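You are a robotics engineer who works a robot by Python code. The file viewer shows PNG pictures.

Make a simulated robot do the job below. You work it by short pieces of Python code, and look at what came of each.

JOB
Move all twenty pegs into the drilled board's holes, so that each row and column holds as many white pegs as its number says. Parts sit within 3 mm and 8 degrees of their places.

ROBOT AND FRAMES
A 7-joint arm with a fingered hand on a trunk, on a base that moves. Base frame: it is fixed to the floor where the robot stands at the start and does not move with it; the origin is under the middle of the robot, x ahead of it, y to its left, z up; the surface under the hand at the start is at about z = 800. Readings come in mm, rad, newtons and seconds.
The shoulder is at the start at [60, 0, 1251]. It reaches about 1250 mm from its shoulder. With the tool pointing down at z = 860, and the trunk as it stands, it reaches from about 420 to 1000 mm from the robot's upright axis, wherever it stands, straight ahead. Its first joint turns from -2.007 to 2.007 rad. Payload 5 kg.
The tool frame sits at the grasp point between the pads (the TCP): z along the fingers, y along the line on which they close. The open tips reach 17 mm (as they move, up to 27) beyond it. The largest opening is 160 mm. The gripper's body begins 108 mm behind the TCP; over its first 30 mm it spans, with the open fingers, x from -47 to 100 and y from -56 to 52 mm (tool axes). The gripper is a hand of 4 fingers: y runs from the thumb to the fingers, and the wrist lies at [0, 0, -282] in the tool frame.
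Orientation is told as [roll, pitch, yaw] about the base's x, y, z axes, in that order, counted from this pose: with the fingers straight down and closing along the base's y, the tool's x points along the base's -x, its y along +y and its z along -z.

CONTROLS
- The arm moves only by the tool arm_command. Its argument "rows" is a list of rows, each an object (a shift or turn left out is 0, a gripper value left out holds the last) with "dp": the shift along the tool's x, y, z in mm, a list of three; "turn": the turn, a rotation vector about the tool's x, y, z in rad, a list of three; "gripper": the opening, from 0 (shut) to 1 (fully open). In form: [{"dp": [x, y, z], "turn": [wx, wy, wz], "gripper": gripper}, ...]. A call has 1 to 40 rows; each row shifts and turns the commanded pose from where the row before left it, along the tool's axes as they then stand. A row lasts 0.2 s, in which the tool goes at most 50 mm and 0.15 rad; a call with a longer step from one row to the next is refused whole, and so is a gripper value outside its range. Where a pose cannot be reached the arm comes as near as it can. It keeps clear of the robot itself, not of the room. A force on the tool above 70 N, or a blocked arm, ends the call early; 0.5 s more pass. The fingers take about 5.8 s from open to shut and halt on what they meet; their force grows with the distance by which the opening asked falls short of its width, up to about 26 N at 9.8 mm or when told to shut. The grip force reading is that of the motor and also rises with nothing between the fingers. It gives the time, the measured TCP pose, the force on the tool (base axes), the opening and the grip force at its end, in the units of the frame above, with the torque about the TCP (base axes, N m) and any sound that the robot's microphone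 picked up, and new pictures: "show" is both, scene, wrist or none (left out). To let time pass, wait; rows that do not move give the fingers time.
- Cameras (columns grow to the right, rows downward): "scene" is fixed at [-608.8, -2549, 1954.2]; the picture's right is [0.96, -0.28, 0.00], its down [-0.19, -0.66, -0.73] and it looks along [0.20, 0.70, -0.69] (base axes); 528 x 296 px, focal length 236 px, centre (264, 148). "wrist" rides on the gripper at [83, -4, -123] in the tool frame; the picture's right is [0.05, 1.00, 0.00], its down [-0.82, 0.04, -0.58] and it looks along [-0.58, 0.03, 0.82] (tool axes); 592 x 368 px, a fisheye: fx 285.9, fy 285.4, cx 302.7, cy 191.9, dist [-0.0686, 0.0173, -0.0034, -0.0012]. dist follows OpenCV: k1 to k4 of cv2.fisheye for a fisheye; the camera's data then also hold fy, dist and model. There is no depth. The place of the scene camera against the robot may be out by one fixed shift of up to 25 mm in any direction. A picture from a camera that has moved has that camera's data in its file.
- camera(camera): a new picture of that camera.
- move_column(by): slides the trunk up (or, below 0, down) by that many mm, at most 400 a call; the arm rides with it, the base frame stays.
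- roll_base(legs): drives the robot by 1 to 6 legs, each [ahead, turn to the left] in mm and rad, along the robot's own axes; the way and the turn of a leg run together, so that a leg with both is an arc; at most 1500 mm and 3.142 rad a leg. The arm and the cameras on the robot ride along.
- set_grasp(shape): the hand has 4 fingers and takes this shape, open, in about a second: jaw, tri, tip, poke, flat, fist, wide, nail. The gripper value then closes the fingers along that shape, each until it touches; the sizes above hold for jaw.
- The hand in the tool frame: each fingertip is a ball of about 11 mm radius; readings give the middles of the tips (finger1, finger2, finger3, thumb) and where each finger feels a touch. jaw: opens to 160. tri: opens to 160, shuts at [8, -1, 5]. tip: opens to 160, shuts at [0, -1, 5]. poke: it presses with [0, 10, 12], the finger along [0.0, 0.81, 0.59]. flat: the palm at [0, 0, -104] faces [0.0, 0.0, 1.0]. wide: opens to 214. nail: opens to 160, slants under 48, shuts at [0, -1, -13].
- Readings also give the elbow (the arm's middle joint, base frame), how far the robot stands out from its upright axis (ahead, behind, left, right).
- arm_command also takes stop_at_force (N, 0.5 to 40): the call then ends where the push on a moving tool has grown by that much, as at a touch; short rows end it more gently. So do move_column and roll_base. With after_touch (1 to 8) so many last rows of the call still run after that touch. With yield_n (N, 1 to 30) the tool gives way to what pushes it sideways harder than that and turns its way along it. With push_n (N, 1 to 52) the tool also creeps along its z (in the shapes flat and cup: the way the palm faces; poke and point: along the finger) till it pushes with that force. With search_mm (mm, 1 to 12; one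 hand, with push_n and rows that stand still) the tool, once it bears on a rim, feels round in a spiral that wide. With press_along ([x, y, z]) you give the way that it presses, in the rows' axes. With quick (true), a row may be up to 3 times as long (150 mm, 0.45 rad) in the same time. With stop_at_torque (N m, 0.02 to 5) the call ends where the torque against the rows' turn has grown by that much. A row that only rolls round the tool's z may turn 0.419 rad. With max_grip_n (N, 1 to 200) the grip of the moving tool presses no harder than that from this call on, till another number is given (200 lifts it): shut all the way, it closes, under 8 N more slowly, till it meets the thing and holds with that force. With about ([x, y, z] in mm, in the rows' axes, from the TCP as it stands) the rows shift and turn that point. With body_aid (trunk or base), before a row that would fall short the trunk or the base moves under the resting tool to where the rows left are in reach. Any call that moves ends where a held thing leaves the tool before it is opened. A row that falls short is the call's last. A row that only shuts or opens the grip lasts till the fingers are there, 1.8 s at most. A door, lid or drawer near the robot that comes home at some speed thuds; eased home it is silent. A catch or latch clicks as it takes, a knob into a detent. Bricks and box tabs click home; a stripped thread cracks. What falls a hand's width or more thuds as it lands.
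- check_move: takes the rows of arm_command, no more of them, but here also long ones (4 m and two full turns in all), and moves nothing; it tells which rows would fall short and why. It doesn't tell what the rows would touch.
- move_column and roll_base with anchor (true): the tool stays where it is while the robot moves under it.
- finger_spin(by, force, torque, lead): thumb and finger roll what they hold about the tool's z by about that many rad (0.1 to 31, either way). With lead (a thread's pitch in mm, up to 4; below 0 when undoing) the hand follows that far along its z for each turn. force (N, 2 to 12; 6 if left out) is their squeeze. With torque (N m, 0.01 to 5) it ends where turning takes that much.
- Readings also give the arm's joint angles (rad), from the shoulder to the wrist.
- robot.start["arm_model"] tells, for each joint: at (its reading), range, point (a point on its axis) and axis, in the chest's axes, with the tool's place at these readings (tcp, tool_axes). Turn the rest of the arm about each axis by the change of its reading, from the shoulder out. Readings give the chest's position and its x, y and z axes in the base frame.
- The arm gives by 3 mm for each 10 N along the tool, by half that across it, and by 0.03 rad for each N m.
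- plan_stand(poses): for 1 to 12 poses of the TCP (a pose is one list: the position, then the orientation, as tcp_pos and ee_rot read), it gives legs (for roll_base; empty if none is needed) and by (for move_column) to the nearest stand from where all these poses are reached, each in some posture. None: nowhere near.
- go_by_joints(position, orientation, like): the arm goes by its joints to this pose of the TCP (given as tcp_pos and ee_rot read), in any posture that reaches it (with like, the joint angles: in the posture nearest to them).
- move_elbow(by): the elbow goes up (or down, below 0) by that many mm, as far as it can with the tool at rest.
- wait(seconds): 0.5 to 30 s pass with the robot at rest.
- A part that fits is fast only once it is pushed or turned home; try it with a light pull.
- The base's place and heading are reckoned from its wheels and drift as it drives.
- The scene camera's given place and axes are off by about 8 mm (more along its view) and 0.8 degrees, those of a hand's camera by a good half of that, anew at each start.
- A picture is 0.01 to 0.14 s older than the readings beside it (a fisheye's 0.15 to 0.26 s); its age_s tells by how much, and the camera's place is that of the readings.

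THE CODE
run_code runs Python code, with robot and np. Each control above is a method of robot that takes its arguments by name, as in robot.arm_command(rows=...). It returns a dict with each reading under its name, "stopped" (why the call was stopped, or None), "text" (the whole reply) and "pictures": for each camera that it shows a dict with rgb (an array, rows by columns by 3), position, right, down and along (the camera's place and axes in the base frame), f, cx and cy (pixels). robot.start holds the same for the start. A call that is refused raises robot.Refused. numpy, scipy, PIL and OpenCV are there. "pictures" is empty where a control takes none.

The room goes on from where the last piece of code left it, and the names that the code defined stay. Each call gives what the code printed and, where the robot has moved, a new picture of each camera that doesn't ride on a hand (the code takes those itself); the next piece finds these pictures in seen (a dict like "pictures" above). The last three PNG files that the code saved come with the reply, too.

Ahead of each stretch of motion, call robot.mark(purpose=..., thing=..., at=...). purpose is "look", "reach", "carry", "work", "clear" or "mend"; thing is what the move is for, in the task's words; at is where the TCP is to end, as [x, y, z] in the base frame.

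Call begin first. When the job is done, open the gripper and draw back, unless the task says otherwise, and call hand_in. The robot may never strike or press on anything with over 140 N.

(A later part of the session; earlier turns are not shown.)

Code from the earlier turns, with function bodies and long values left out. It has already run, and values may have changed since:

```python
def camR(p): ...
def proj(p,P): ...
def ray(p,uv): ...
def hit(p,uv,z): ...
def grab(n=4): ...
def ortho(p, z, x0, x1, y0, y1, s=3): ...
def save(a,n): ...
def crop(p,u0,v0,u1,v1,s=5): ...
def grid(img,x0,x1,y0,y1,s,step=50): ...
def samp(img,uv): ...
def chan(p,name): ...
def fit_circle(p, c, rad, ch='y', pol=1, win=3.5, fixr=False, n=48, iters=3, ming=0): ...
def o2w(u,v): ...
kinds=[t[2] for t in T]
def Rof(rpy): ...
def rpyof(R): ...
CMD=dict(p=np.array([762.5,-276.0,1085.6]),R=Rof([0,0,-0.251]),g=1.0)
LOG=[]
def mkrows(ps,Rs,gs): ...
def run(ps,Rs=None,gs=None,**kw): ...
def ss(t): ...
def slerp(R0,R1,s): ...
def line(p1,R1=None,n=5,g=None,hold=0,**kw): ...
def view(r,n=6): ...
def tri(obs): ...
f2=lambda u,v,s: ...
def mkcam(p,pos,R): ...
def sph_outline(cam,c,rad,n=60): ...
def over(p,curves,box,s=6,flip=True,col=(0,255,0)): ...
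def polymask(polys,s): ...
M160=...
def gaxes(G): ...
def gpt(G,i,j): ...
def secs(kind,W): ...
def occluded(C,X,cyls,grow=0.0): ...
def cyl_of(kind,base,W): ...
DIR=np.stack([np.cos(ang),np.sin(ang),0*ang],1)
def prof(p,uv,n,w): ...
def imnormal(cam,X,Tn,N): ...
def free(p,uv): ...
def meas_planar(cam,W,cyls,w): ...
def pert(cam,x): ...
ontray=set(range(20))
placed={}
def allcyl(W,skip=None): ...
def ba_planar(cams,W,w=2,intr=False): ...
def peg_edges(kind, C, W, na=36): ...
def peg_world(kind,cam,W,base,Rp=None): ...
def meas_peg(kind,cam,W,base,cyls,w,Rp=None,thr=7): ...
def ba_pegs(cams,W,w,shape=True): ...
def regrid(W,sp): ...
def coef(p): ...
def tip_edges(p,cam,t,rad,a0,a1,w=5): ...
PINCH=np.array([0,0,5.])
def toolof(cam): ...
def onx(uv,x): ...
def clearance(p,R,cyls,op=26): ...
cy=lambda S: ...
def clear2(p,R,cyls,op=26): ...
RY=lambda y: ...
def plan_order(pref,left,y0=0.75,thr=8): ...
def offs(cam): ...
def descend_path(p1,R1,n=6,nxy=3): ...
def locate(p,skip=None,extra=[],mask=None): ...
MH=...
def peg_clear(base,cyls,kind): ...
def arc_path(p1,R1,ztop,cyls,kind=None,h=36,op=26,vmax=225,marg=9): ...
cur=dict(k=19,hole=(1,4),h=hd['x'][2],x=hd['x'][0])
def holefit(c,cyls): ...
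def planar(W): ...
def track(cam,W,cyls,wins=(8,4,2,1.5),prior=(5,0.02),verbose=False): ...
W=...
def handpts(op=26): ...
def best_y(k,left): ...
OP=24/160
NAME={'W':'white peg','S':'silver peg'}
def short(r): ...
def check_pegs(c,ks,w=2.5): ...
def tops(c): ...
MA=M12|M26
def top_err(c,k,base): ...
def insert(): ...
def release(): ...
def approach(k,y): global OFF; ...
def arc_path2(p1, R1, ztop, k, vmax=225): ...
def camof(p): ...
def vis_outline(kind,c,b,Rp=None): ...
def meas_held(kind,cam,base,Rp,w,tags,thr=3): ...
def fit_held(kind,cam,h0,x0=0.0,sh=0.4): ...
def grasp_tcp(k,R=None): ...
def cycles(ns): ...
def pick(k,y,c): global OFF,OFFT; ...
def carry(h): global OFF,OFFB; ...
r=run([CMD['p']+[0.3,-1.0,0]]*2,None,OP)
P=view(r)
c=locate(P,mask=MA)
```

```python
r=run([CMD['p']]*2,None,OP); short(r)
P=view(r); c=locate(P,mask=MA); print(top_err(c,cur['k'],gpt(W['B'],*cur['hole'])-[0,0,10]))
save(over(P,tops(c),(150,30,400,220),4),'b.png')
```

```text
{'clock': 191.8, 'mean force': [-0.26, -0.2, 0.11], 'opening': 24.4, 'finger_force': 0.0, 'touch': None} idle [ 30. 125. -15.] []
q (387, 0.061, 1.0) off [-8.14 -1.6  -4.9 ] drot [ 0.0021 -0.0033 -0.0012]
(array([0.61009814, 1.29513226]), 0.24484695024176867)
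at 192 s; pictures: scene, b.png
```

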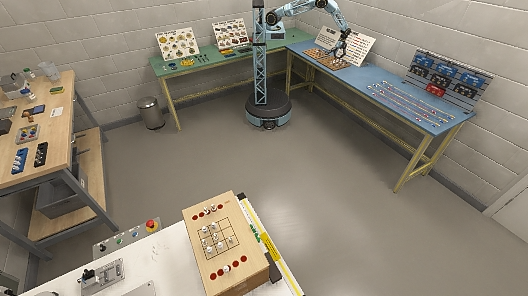

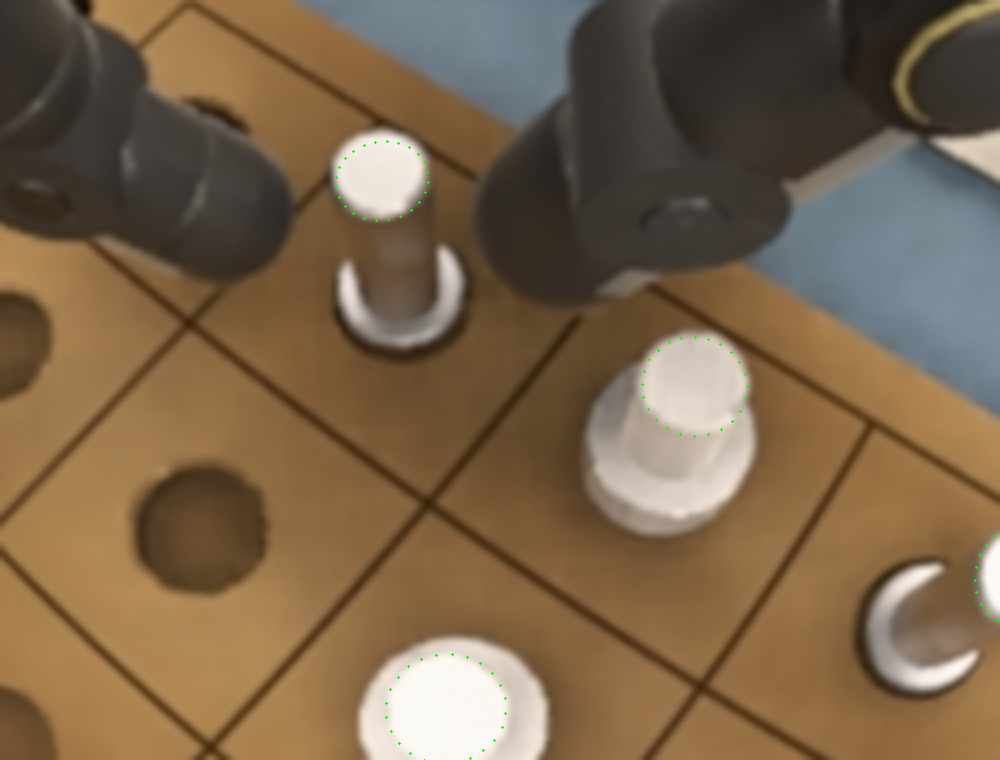

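```python
def release():
    if LOG[-1][2]['opening']>21: return
    robot.mark(purpose="clear",thing=NAME[kinds[cur['k']]],at=CMD['p'].tolist())
    r=run([CMD['p']],None,OP); assert r['opening']>21
def insert():
    e=cur['e']; p0=CMD['p'].copy(); k=cur['k']; hole=gpt(W['B'],*cur['hole']); lean=cur['hd']['Rp'][:2,2]*cur['h']*0.6
    zs=[e[2]*0.7,1.5,-1.3,-4.5,-7.5,-9.7,-10.8,-10.8,-10.8]; ls=[0,0,0.1,0.6,1,1,1,1,1]
    ps=[p0-np.r_[e[:2]*(0.8 if i==0 else 0.92)+lean*l,e[2]-z] for i,(z,l) in enumerate(zip(zs,ls))]
    r=run(ps,stop_at_force=8); short(r)
    P=view(r); c=locate(P,extra=cyl_of(kinds[k],hole-[0,0,9],W),mask=MA); t,R=toolof(c); d=t+R@PINCH-hole
    x,res=top_err(c,k,hole-[0,0,9.3]); print('pinch-hole',d.round(2),'depth',round(cur['h']-d[2],2),'top err',x.round(2),round(res,2))
    cur['im'].append(over(P,[proj(c,hole+[0,0,secs(kinds[k],W)[-1][2]-9.3]+6*DIR)],(255,95,355,200),4)); cur['Pi']=P
    assert not r['stopped'] and np.hypot(*x)<2.3 and cur['h']-d[2]>8.5,'insert?'
    placed[cur['hole']]=k
cycles([12,13,14])
```

```text
---- 12 2 S 0.3 (1, 1)
path 14 rows, clearance [ 5.1 11.5]
q (335, 0.096, 1.0) off [-7.49 -0.18 -4.25] drot [-0.0017  0.005   0.0006]
target ([-0.0, -0.1], 59, 0.55) moved {}
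peg in pinch [-0.45 -1.1  -0.02]
{'clock': 197.0, 'mean force': [0.15, -0.2, 0.03], 'opening': 9.5, 'finger_force': 8.3, 'touch': [None, [0.1, 6.4, 4.5], None, [0.3, -6.4, 5.0]]} idle [ 29. 105.  -0.] []
q (334, 0.097, 0.99) off [-7.38  0.03 -4.45] drot [-0.0019  0.0035  0.0002]
held x,y,h [-0.74  0.26 35.31] tilt deg [-1.07  1.45] {1: (18, -0.01), 11: (35, 0.27)} res 0.27
base moved [-0.31  0.65 -0.02]
path 12 rows, clearance 12.2
{'clock': 200.2, 'mean force': [-0.4, 0.11, -0.31], 'opening': 9.5, 'finger_force': 7.2, 'touch': [None, [0.3, 5.6, 5.2], None, [0.1, -6.2, 4.7]]} idle [30. 98.  3.] []
q (323, 0.071, 1.0) off [-6.85 -0.92 -4.56] drot [ 0.0004  0.     -0.0025]
held x,y,h [-0.58  0.42 35.07] tilt deg [-0.84 -0.61] {0: (15, 0.12), 1: (21, -0.35), 11: (31, 0.12)} res 0.31
base-hole [0.77 1.09 6.49]
{'clock': 202.2, 'mean force': [0.39, 0.34, 3.46], 'opening': 9.4, 'finger_force': 7.4, 'touch': [None, [0.2, 5.9, 4.8], None, [0.0, -6.3, 3.8]]} idle [30. 98.  3.] []
q (306, 0.074, 1.0) off [-7.05 -1.21 -3.2 ] drot [ 0.0002 -0.001  -0.0027]
pinch-hole [-0.36 -0.71 25.59] depth 9.47 top err [-0.14  0.31] 0.63
---- 13 7 W 0.8 (0, 0)
path 15 rows, clearance [ 4.7 10. ]
q (262, 0.145, 0.99) off [-7.14 -0.48 -4.06] drot [-0.0014  0.0012 -0.0011]
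target ([-0.1, 0.0], 58, 0.25) moved {}
peg in pinch [-0.03 -0.45  0.32]
{'clock': 209.3, 'mean force': [-0.02, 0.02, 0.11], 'opening': 9.2, 'finger_force': 8.1, 'touch': [None, [0.4, 4.9, 5.4], None, [0.1, -7.8, 4.5]]} idle [ 30. 106.   0.] []
q (262, 0.138, 0.98) off [-6.62 -0.61 -4.28] drot [-0.0017  0.     -0.0012]
held x,y,h [ 0.25 -0.35 35.44] tilt deg [0.72 1.14] {0: (17, -0.07), 12: (3, -0.48), 21: (36, 0.03)} res 0.19
base moved [-0.35  0.33 -0.02]
path 11 rows, clearance 13.8
{'clock': 212.3, 'mean force': [0.16, 0.04, -0.33], 'opening': 8.8, 'finger_force': 8.5, 'touch': [None, [-0.3, 5.9, 5.9], None, [0.8, -7.0, 4.1]]} idle [30. 96.  4.] []
q (287, 0.069, 1.0) off [-8.02 -0.95 -5.56] drot [-0.0004 -0.0002  0.0024]
held x,y,h [ 0.4  -0.22 35.27] tilt deg [0.44 0.38] {0: (17, -0.02), 12: (3, -0.48), 21: (34, 0.18)} res 0.18
base-hole [-1.62  0.3   5.2 ]
{'clock': 214.3, 'mean force': [0.51, 0.56, 2.1], 'opening': 9.4, 'finger_force': 7.9, 'touch': [None, [0.1, 5.7, 5.7], None, [-0.9, -7.4, 3.6]]} idle [30. 96.  4.] []
q (282, 0.086, 1.0) off [-8.08 -1.45 -3.63] drot [-0.0012 -0.0013  0.0022]
pinch-hole [-0.   -0.14 26.42] depth 8.83 top err [0.16 0.03] 0.29
---- 14 9 W 0.75 (1, 0)
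path 11 rows, clearance [ 4.7 11.5]
q (276, 0.097, 0.99) off [-7.48 -2.07 -4.01] drot [-0.0013 -0.0001 -0.001 ]
target ([-0.2, 0.0], 68, 0.2) moved {}
peg in pinch [-1.39  0.22  0.38]
{'clock': 219.8, 'mean force': [0.4, 0.16, 0.43], 'opening': 9.7, 'finger_force': 7.8, 'touch': [None, [1.1, 5.1, 6.1], None, [1.0, -7.9, 4.7]]} idle [ 30. 125. -14.] []
q (275, 0.093, 0.98) off [-7.26 -1.24 -4.01] drot [-0.0014 -0.0004 -0.0006]
held x,y,h [ 0.6  -0.78 35.67] tilt deg [0.04 0.15] {0: (17, 0.01), 12: (3, -0.29), 21: (36, 0.01)} res 0.11
base moved [-0.14 -0.03 -0.08]
path 8 rows, clearance 12.6
{'clock': 222.1, 'mean force': [0.4, -0.02, -0.17], 'opening': 10.5, 'finger_force': 7.8, 'touch': [None, [0.6, 4.9, 4.7], None, [0.7, -6.7, 4.1]]} idle [30. 95.  6.] []
q (257, 0.088, 1.0) off [-7.21 -0.6  -4.77] drot [-0.0021  0.0018 -0.0021]
held x,y,h [ 0.55 -0.86 35.41] tilt deg [0.26 0.26] {0: (17, -0.02), 12: (3, -0.4), 21: (36, -0.1)} res 0.2
base-hole [-0.   -0.18  6.41]
{'clock': 224.1, 'mean force': [0.36, 0.61, 1.14], 'opening': 10.6, 'finger_force': 8.2, 'touch': [None, [1.2, 5.4, 5.5], None, [1.1, -7.6, 4.4]]} idle [30. 95.  6.] []
q (229, 0.081, 1.0) off [-7.4  -1.12 -3.36] drot [-0.0023  0.0006 -0.0024]
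pinch-hole [-0.41  0.38 26.09] depth 9.36 top err [-0.15 -0.31] 0.15
at 224 s; pictures: scene, a.png, b.png
```

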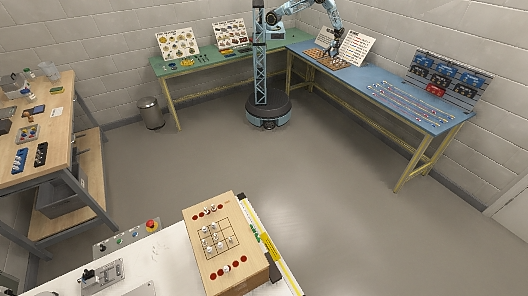

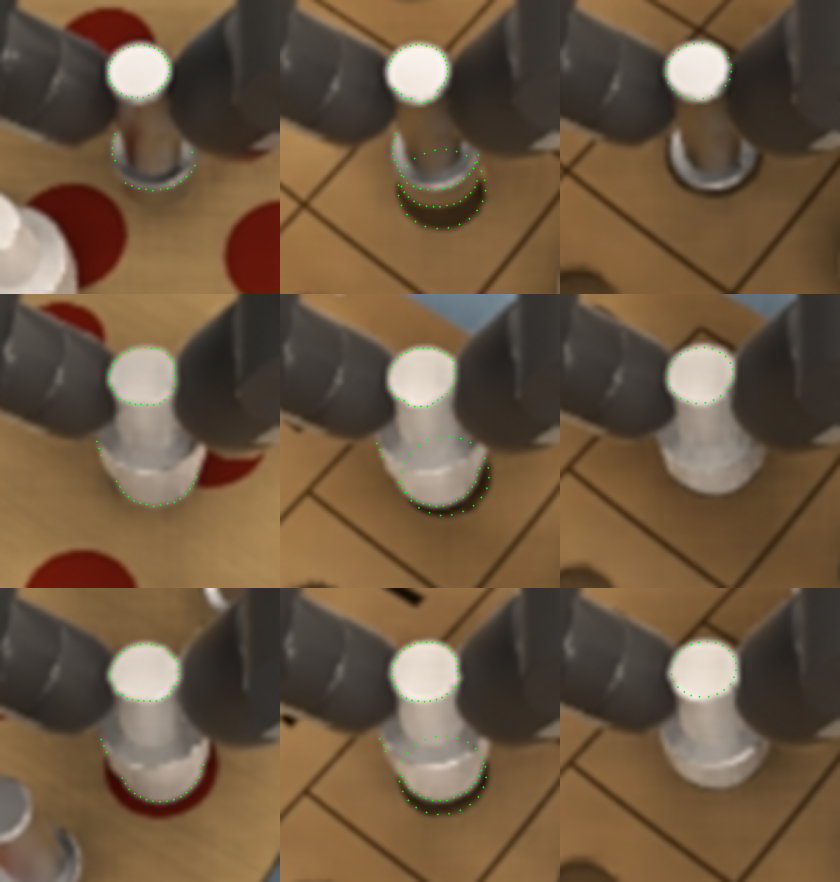

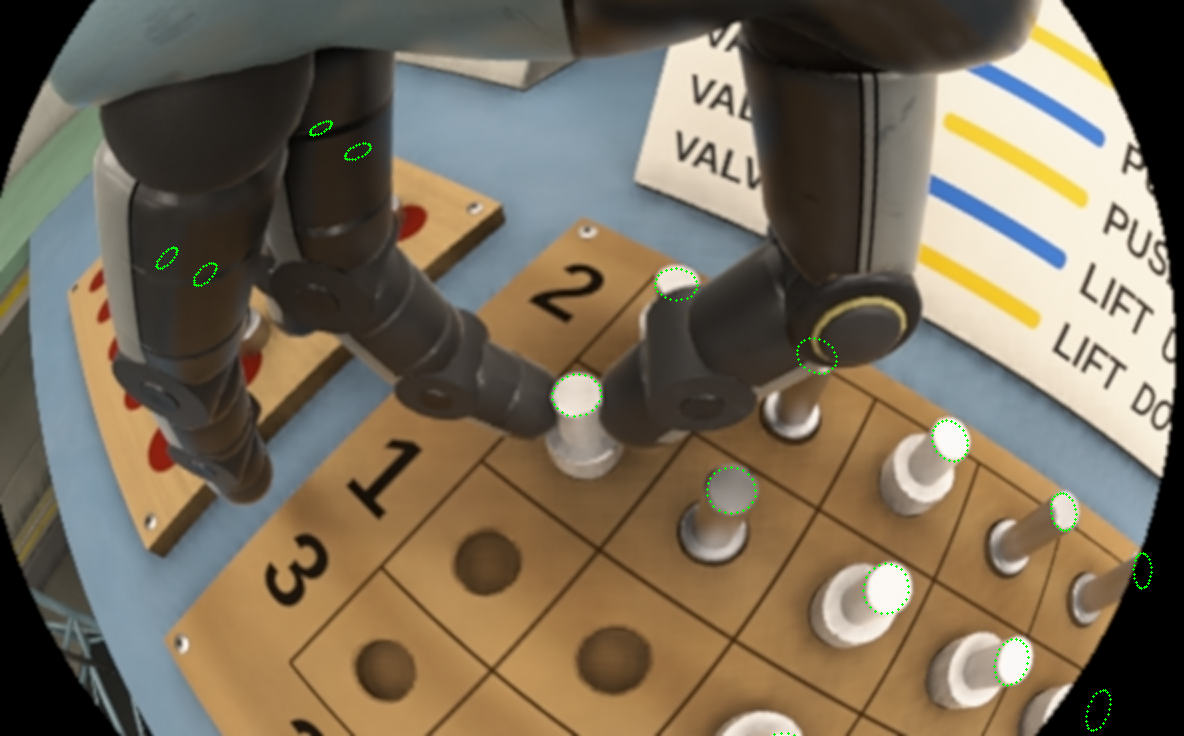

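```python
cycles([15,16,17,18])
```

```text
---- 15 14 S 1.2 (2, 1)
path 11 rows, clearance [ 4.6 10.7]
q (297, 0.119, 1.0) off [-6.01 -1.8  -2.84] drot [-0.0007  0.0042  0.0032]
target ([-0.3, -0.4], 61, 0.38) moved {}
peg in pinch [-0.33  0.69  1.43]
{'clock': 229.6, 'mean force': [-0.03, -0.34, 0.11], 'opening': 10.1, 'finger_force': 7.5, 'touch': [None, [-0.6, 4.9, 6.2], None, [1.6, -7.6, 4.7]]} idle [ 29. 124. -15.] []
q (295, 0.129, 1.0) off [-6.12 -2.1  -2.55] drot [-0.0009  0.0033  0.0025]
held x,y,h [ 0.02 -0.52 36.64] tilt deg [-0.11  0.69] {1: (21, -0.08), 11: (36, -0.06)} res 0.36
base moved [-0.2  -0.45 -0.02]
path 9 rows, clearance 12.1
{'clock': 232.1, 'mean force': [-0.08, -0.3, -0.3], 'opening': 10.7, 'finger_force': 7.8, 'touch': [None, [0.1, 5.8, 5.4], None, [-0.3, -8.3, 4.4]]} idle [30. 95.  4.] []
q (271, 0.051, 1.0) off [-7.42 -0.58 -4.97] drot [ 0.0006 -0.0008  0.0005]
held x,y,h [-0.49 -1.19 36.49] tilt deg [1.48 1.94] {0: (15, 0.2), 1: (27, -0.13), 11: (36, 0.27)} res 0.33
base-hole [-0.57  0.91  5.94]
{'clock': 234.1, 'mean force': [0.23, 0.64, 2.2], 'opening': 10.6, 'finger_force': 8.0, 'touch': [None, [0.5, 5.2, 5.0], None, [-0.6, -7.3, 4.1]]} idle [30. 95.  4.] []
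q (244, 0.084, 1.0) off [-7.59 -1.28 -3.33] drot [-0.0001 -0.002   0.0012]
pinch-hole [-0.94 -0.58 27.39] depth 9.07 top err [ 0.37 -0.66] 0.39
---- 16 13 W 0.8 (3, 0)
path 13 rows, clearance [4.7 9.8]
q (344, 0.108, 1.0) off [-7.96 -1.43 -3.57] drot [0.002  0.0017 0.0023]
target ([-0.2, -0.1], 54, 0.15) moved {}
peg in pinch [-0.73 -1.5  -0.3 ]
{'clock': 239.9, 'mean force': [0.34, -0.18, 0.21], 'opening': 9.7, 'finger_force': 6.1, 'touch': [None, [1.2, 6.7, 4.9], None, [1.0, -6.6, 5.1]]} idle [ 30. 125. -14.] []
q (338, 0.102, 1.0) off [-7.72 -1.74 -3.97] drot [0.0017 0.0016 0.0025]
held x,y,h [-0.05  0.37 34.9 ] tilt deg [-0.3  -0.12] {0: (17, 0.01), 12: (3, -0.3), 21: (32, 0.08)} res 0.12
base moved [-0.49  0.3   0.03]
path 9 rows, clearance 28.5
{'clock': 242.4, 'mean force': [0.13, -0.18, -0.03], 'opening': 11.1, 'finger_force': 8.1, 'touch': [None, [0.4, 6.0, 4.7], None, [0.9, -6.7, 4.7]]} idle [30. 94.  4.] []
q (322, 0.054, 0.99) off [-7.84 -1.19 -4.47] drot [ 0.0035  0.0016 -0.0078]
held x,y,h [-0.05  0.51 34.67] tilt deg [-0.62 -0.57] {0: (17, -0.03), 12: (2, -0.36), 21: (31, -0.09)} res 0.2
base-hole [-0.98 -0.36  6.61]
{'clock': 244.4, 'mean force': [-0.21, -0.4, 2.9], 'opening': 11.3, 'finger_force': 8.1, 'touch': [None, [1.3, 6.6, 5.3], None, [0.7, -6.4, 3.8]]} idle [30. 94.  4.] []
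q (286, 0.069, 0.99) off [-7.34 -0.43 -3.13] drot [0.0036 0.0015 0.0013]
pinch-hole [ 0.63  0.5  25.17] depth 9.53 top err [0.39 1.17] 0.3
---- 17 4 S 0.85 (3, 1)
path 10 rows, clearance [ 4.2 11.8]
q (254, 0.092, 1.0) off [-5.77 -1.22 -2.45] drot [0.0051 0.0005 0.0001]
target ([-0.1, -0.2], 69, 0.41) moved {}
peg in pinch [1.41 0.17 1.27]
{'clock': 249.6, 'mean force': [0.11, -0.1, 0.05], 'opening': 9.5, 'finger_force': 5.9, 'touch': [None, [0.5, 7.2, 5.2], None, [0.0, -5.8, 5.9]]} idle [ 30. 125. -15.] []
q (250, 0.126, 1.0) off [-6.65 -0.61 -3.2 ] drot [ 0.005  -0.0001  0.0001]
held x,y,h [ 0.17  0.66 35.61] tilt deg [-3.08 -1.49] {0: (1, 0.96), 1: (22, 0.03), 11: (27, 0.17)} res 0.21
base moved [-0.45 -0.42  0.05]
path 11 rows, clearance 10.6
{'clock': 252.5, 'mean force': [-0.03, -0.01, -0.32], 'opening': 9.9, 'finger_force': 7.9, 'touch': [None, [0.6, 6.2, 4.5], None, [0.8, -5.7, 5.0]]} idle [30. 95.  5.] []
q (292, 0.057, 1.0) off [-7.17 -0.79 -4.39] drot [0.0044 0.002  0.0011]
held x,y,h [ 0.07  0.66 35.36] tilt deg [-1.62 -1.11] {0: (16, 0.08), 1: (20, -0.32), 11: (28, 0.18)} res 0.26
base-hole [ 0.03 -0.35  6.44]
{'clock': 254.5, 'mean force': [0.16, 0.31, 3.53], 'opening': 9.9, 'finger_force': 7.4, 'touch': [None, [0.2, 6.1, 5.7], None, [0.4, -5.7, 4.6]]} idle [30. 95.  5.] []
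q (261, 0.046, 0.99) off [-7.26 -1.07 -3.06] drot [0.0041 0.0014 0.0012]
pinch-hole [ 0.18 -0.29 25.81] depth 9.53 top err [-0.14  0.27] 0.3
---- 18 3 S 0.8 (2, 0)
path 13 rows, clearance [ 5. 10.]
q (281, 0.132, 1.0) off [-7.04 -2.18 -4.61] drot [ 0.0027 -0.0008 -0.0053]
target ([-0.2, -0.0], 62, 0.48) moved {}
peg in pinch [-0.67  0.25 -1.11]
{'clock': 261.0, 'mean force': [0.28, 0.34, -0.15], 'opening': 9.7, 'finger_force': 8.3, 'touch': [None, [0.4, 5.5, 4.7], None, [0.8, -7.0, 4.9]]} idle [ 30. 104.   1.] []
q (278, 0.133, 1.0) off [-6.78 -2.07 -4.94] drot [ 0.003  -0.0019 -0.0049]
held x,y,h [-0.02  0.26 34.34] tilt deg [-0.78  1.02] {0: (3, -0.03), 1: (23, -0.24), 11: (35, 0.3)} res 0.33
base moved [-0.78  0.06 -0.01]
path 10 rows, clearance 15.9
{'clock': 263.8, 'mean force': [-0.05, 0.08, 0.17], 'opening': 9.7, 'finger_force': 7.5, 'touch': [None, [-0.3, 5.8, 5.2], None, [-0.3, -6.3, 5.4]]} idle [30. 95.  4.] []
q (244, 0.078, 0.99) off [-6.82 -0.32 -5.58] drot [ 0.0012 -0.0006 -0.0012]
held x,y,h [ 0.11  0.5  34.13] tilt deg [-1.04 -0.06] {0: (16, 0.35), 1: (22, -0.28), 11: (29, 0.19)} res 0.35
base-hole [-0.39  0.29  5.03]
{'clock': 265.8, 'mean force': [-0.15, 0.73, 0.48], 'opening': 9.7, 'finger_force': 8.4, 'touch': [None, [0.0, 6.0, 5.9], None, [-0.4, -6.2, 4.9]]} idle [30. 95.  4.] []
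q (205, 0.025, 1.0) off [-7.02 -0.92 -3.86] drot [ 0.0011 -0.0008 -0.0015]
pinch-hole [ 0.2  -0.58 25.  ] depth 9.1 top err [-0.16 -0.07] 0.34
at 266 s; pictures: scene, a.png, b.png
```

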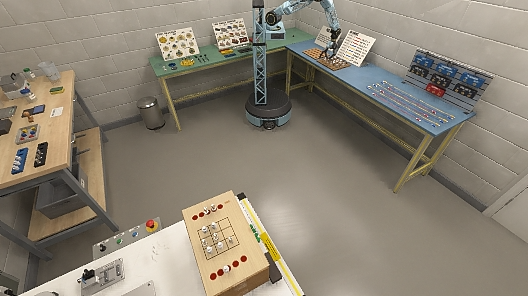

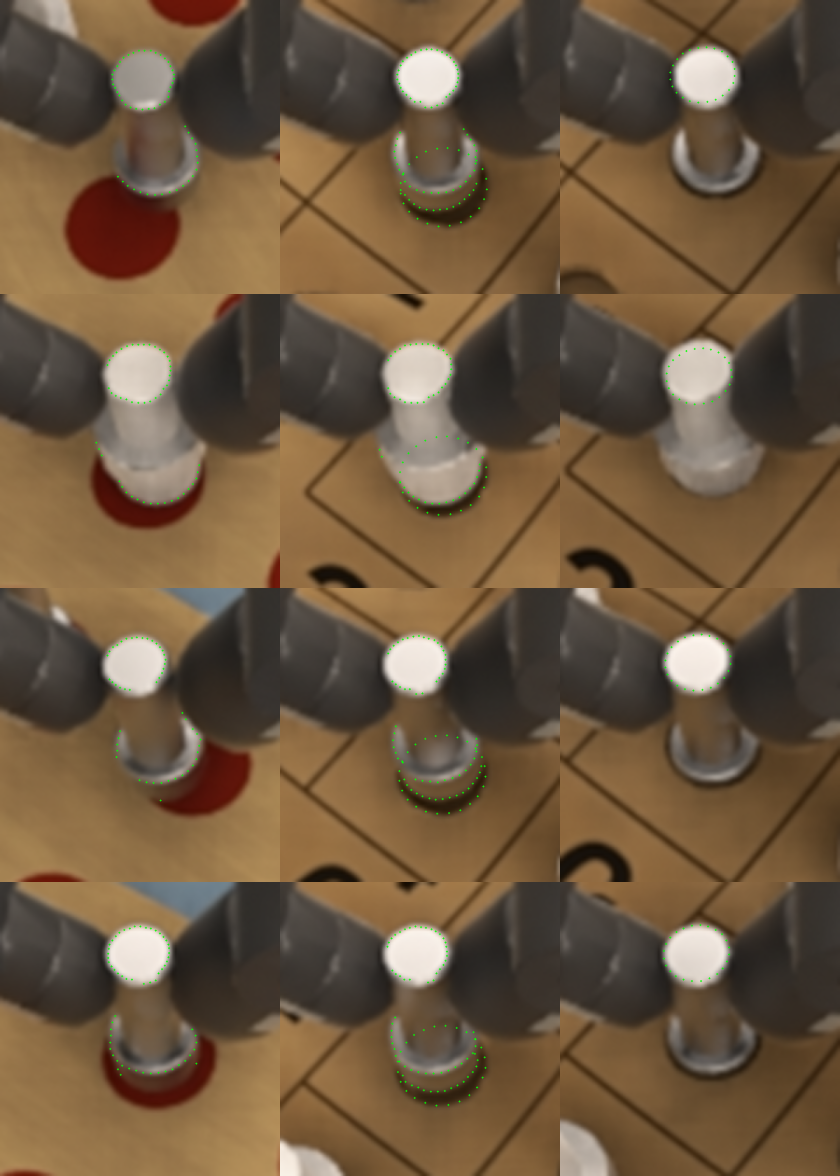

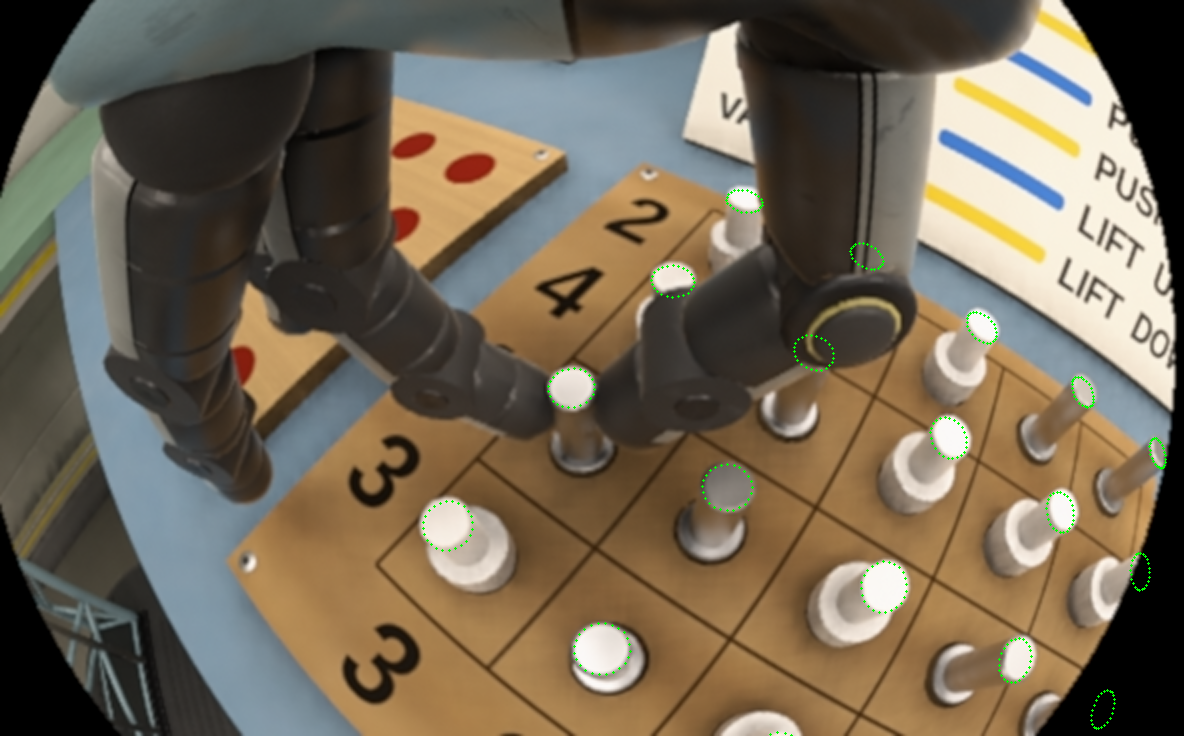

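```python
release()
p0=CMD['p'].copy();R0=CMD['R'];p1=np.array([770,-345,1020.]);R1=Rof([0,0,0.22]); n=20
robot.mark(purpose="clear",thing="drilled board",at=p1.tolist())
ps=[];Rs=[];gs=[]
for i in range(1,n+1):
    s=ss((i-3)/(n-3)); p=p0+(p1-p0)*s; p[2]=p0[2]+45*ss(i/5)+(p1[2]-p0[2]-45)*ss((i-1)/(n-1)); ps.append(p);Rs.append(slerp(R0,R1,s));gs.append(1.0 if i>=5 else None)
r=run(ps+[p1]*3,Rs+[R1]*3,gs+[1.0]*3)
if r['opening']<150: r=robot.wait(seconds=1.5)
print(r['text'])
PF=view(r,10); cF=locate(PF,mask=M160)
save(crop(PF,150,40,450,260,4.5)[::-1,::-1],'a.png'); save(over(PF,tops(cF),(0,0,592,368),2.4),'b.png')
```

```text
clock: 272.3
tcp_pos: [771.9, -345.4, 1021.4]
ee_rot: [0.001, 0.003, 0.221]
ft_force: [-0.4, 0.1, -0.5]
mean force: [0.14, 0.0, 0.35]
moment: [0.03, -0.01, -0.02]
opening: 159.9
finger_force: 0.1
shape: tip
fingertips: [[30.0, 122.4, -12.1], [0.3, 90.6, 5.7], [-30.2, 125.3, -15.1], [0.0, -93.1, 4.5]]
joint angles: [0.668, 0.637, 0.511, 1.922, -0.468, 0.705, -1.918]
elbow: [450.8, -282.7, 1628.3]
joints allow a turn about the tool's z of: [6.283, -1.571]
trunk travel left (down, up): [-605.0, 385.0]
robot x, y, heading: [177.0, -19.1, -0.257]
stands out: [717.0, 310.0, 350.0, 350.0]
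chest position: [177.6, -21.6, 1249.8]
chest axes: [[0.9686, -0.2486, -0.0001], [0.2486, 0.9686, 0.0], [0.0001, 0.0, 1.0]]
q (531, 0.09, 0.98) off [-7.41 -0.37 -4.6 ] drot [ 0.0001  0.0011 -0.0011]
at 272 s; pictures: scene, a.png, b.png
```

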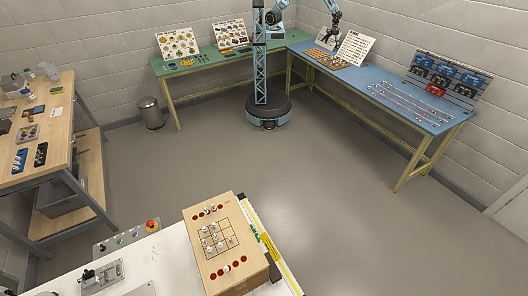

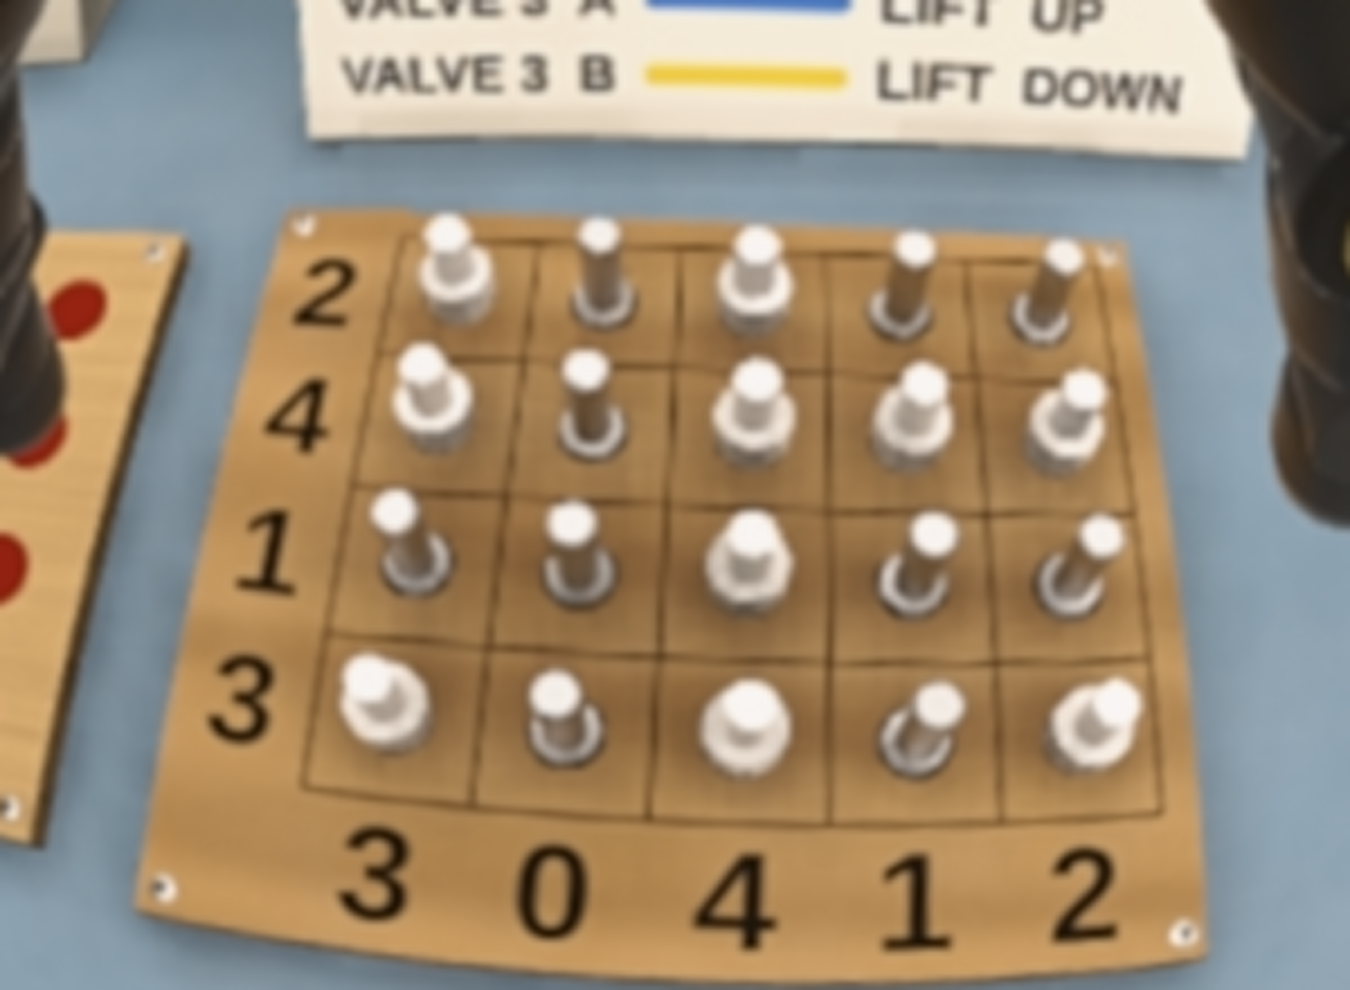

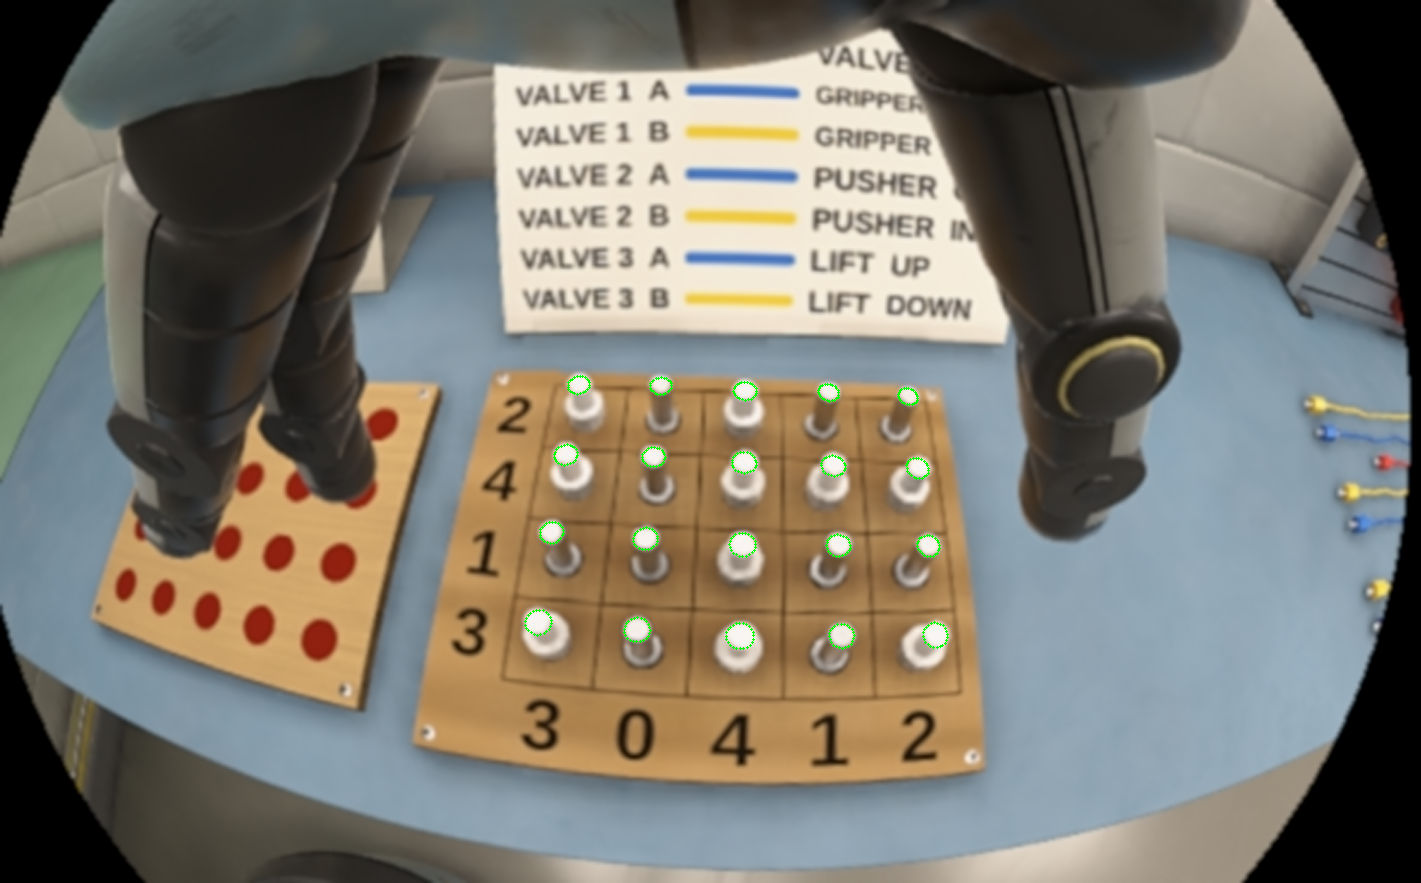

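```python
MH0=MH; MH=M160
print(np.array([[np.hypot(*top_err(cF,placed[i,j],gpt(W['B'],i,j)-[0,0,9.5])[0]) for j in range(5)] for i in range(4)]).round(2))
A=np.array([[kinds[placed[i,j]]=='W' for j in range(5)] for i in range(4)]); print(A.sum(1),A.sum(0),ontray)
print('max force',max(np.linalg.norm(l[2]['ft_force']) for l in LOG), set(k for l in LOG for k in l[2]), [l[2]['stopped'] for l in LOG if l[2]['stopped']])
```

```text
[[0.79 0.97 0.66 0.73 0.63]
 [0.61 0.54 0.54 1.1  1.1 ]
 [0.46 0.25 0.27 0.86 0.46]
 [0.85 0.18 0.72 0.43 0.58]]
[2 4 1 3] [3 0 4 1 2] set()
max force 4.618441295502196 {'ft_force', 'text', 'moment', 'mean force', 'clock', 'trunk travel left (down, up)', 'shape', 'elbow', 'chest position', 'ee_rot', 'robot x, y, heading', 'touch', 'fingertips', "joints allow a turn about the tool's z of", 'chest axes', 'joint angles', 'opening', 'finger_force', 'stopped in row 7', 'tcp_pos', 'stopped', 'stands out'} ["stopped in row 7: the force on the tool changed by as much as was asked; the commanded pose now lies on the row's line, as far along as the tool got"]
at 272 s; pictures: none, as the robot has not moved
```

Request:
hand_in()

```text
Handed in.
```

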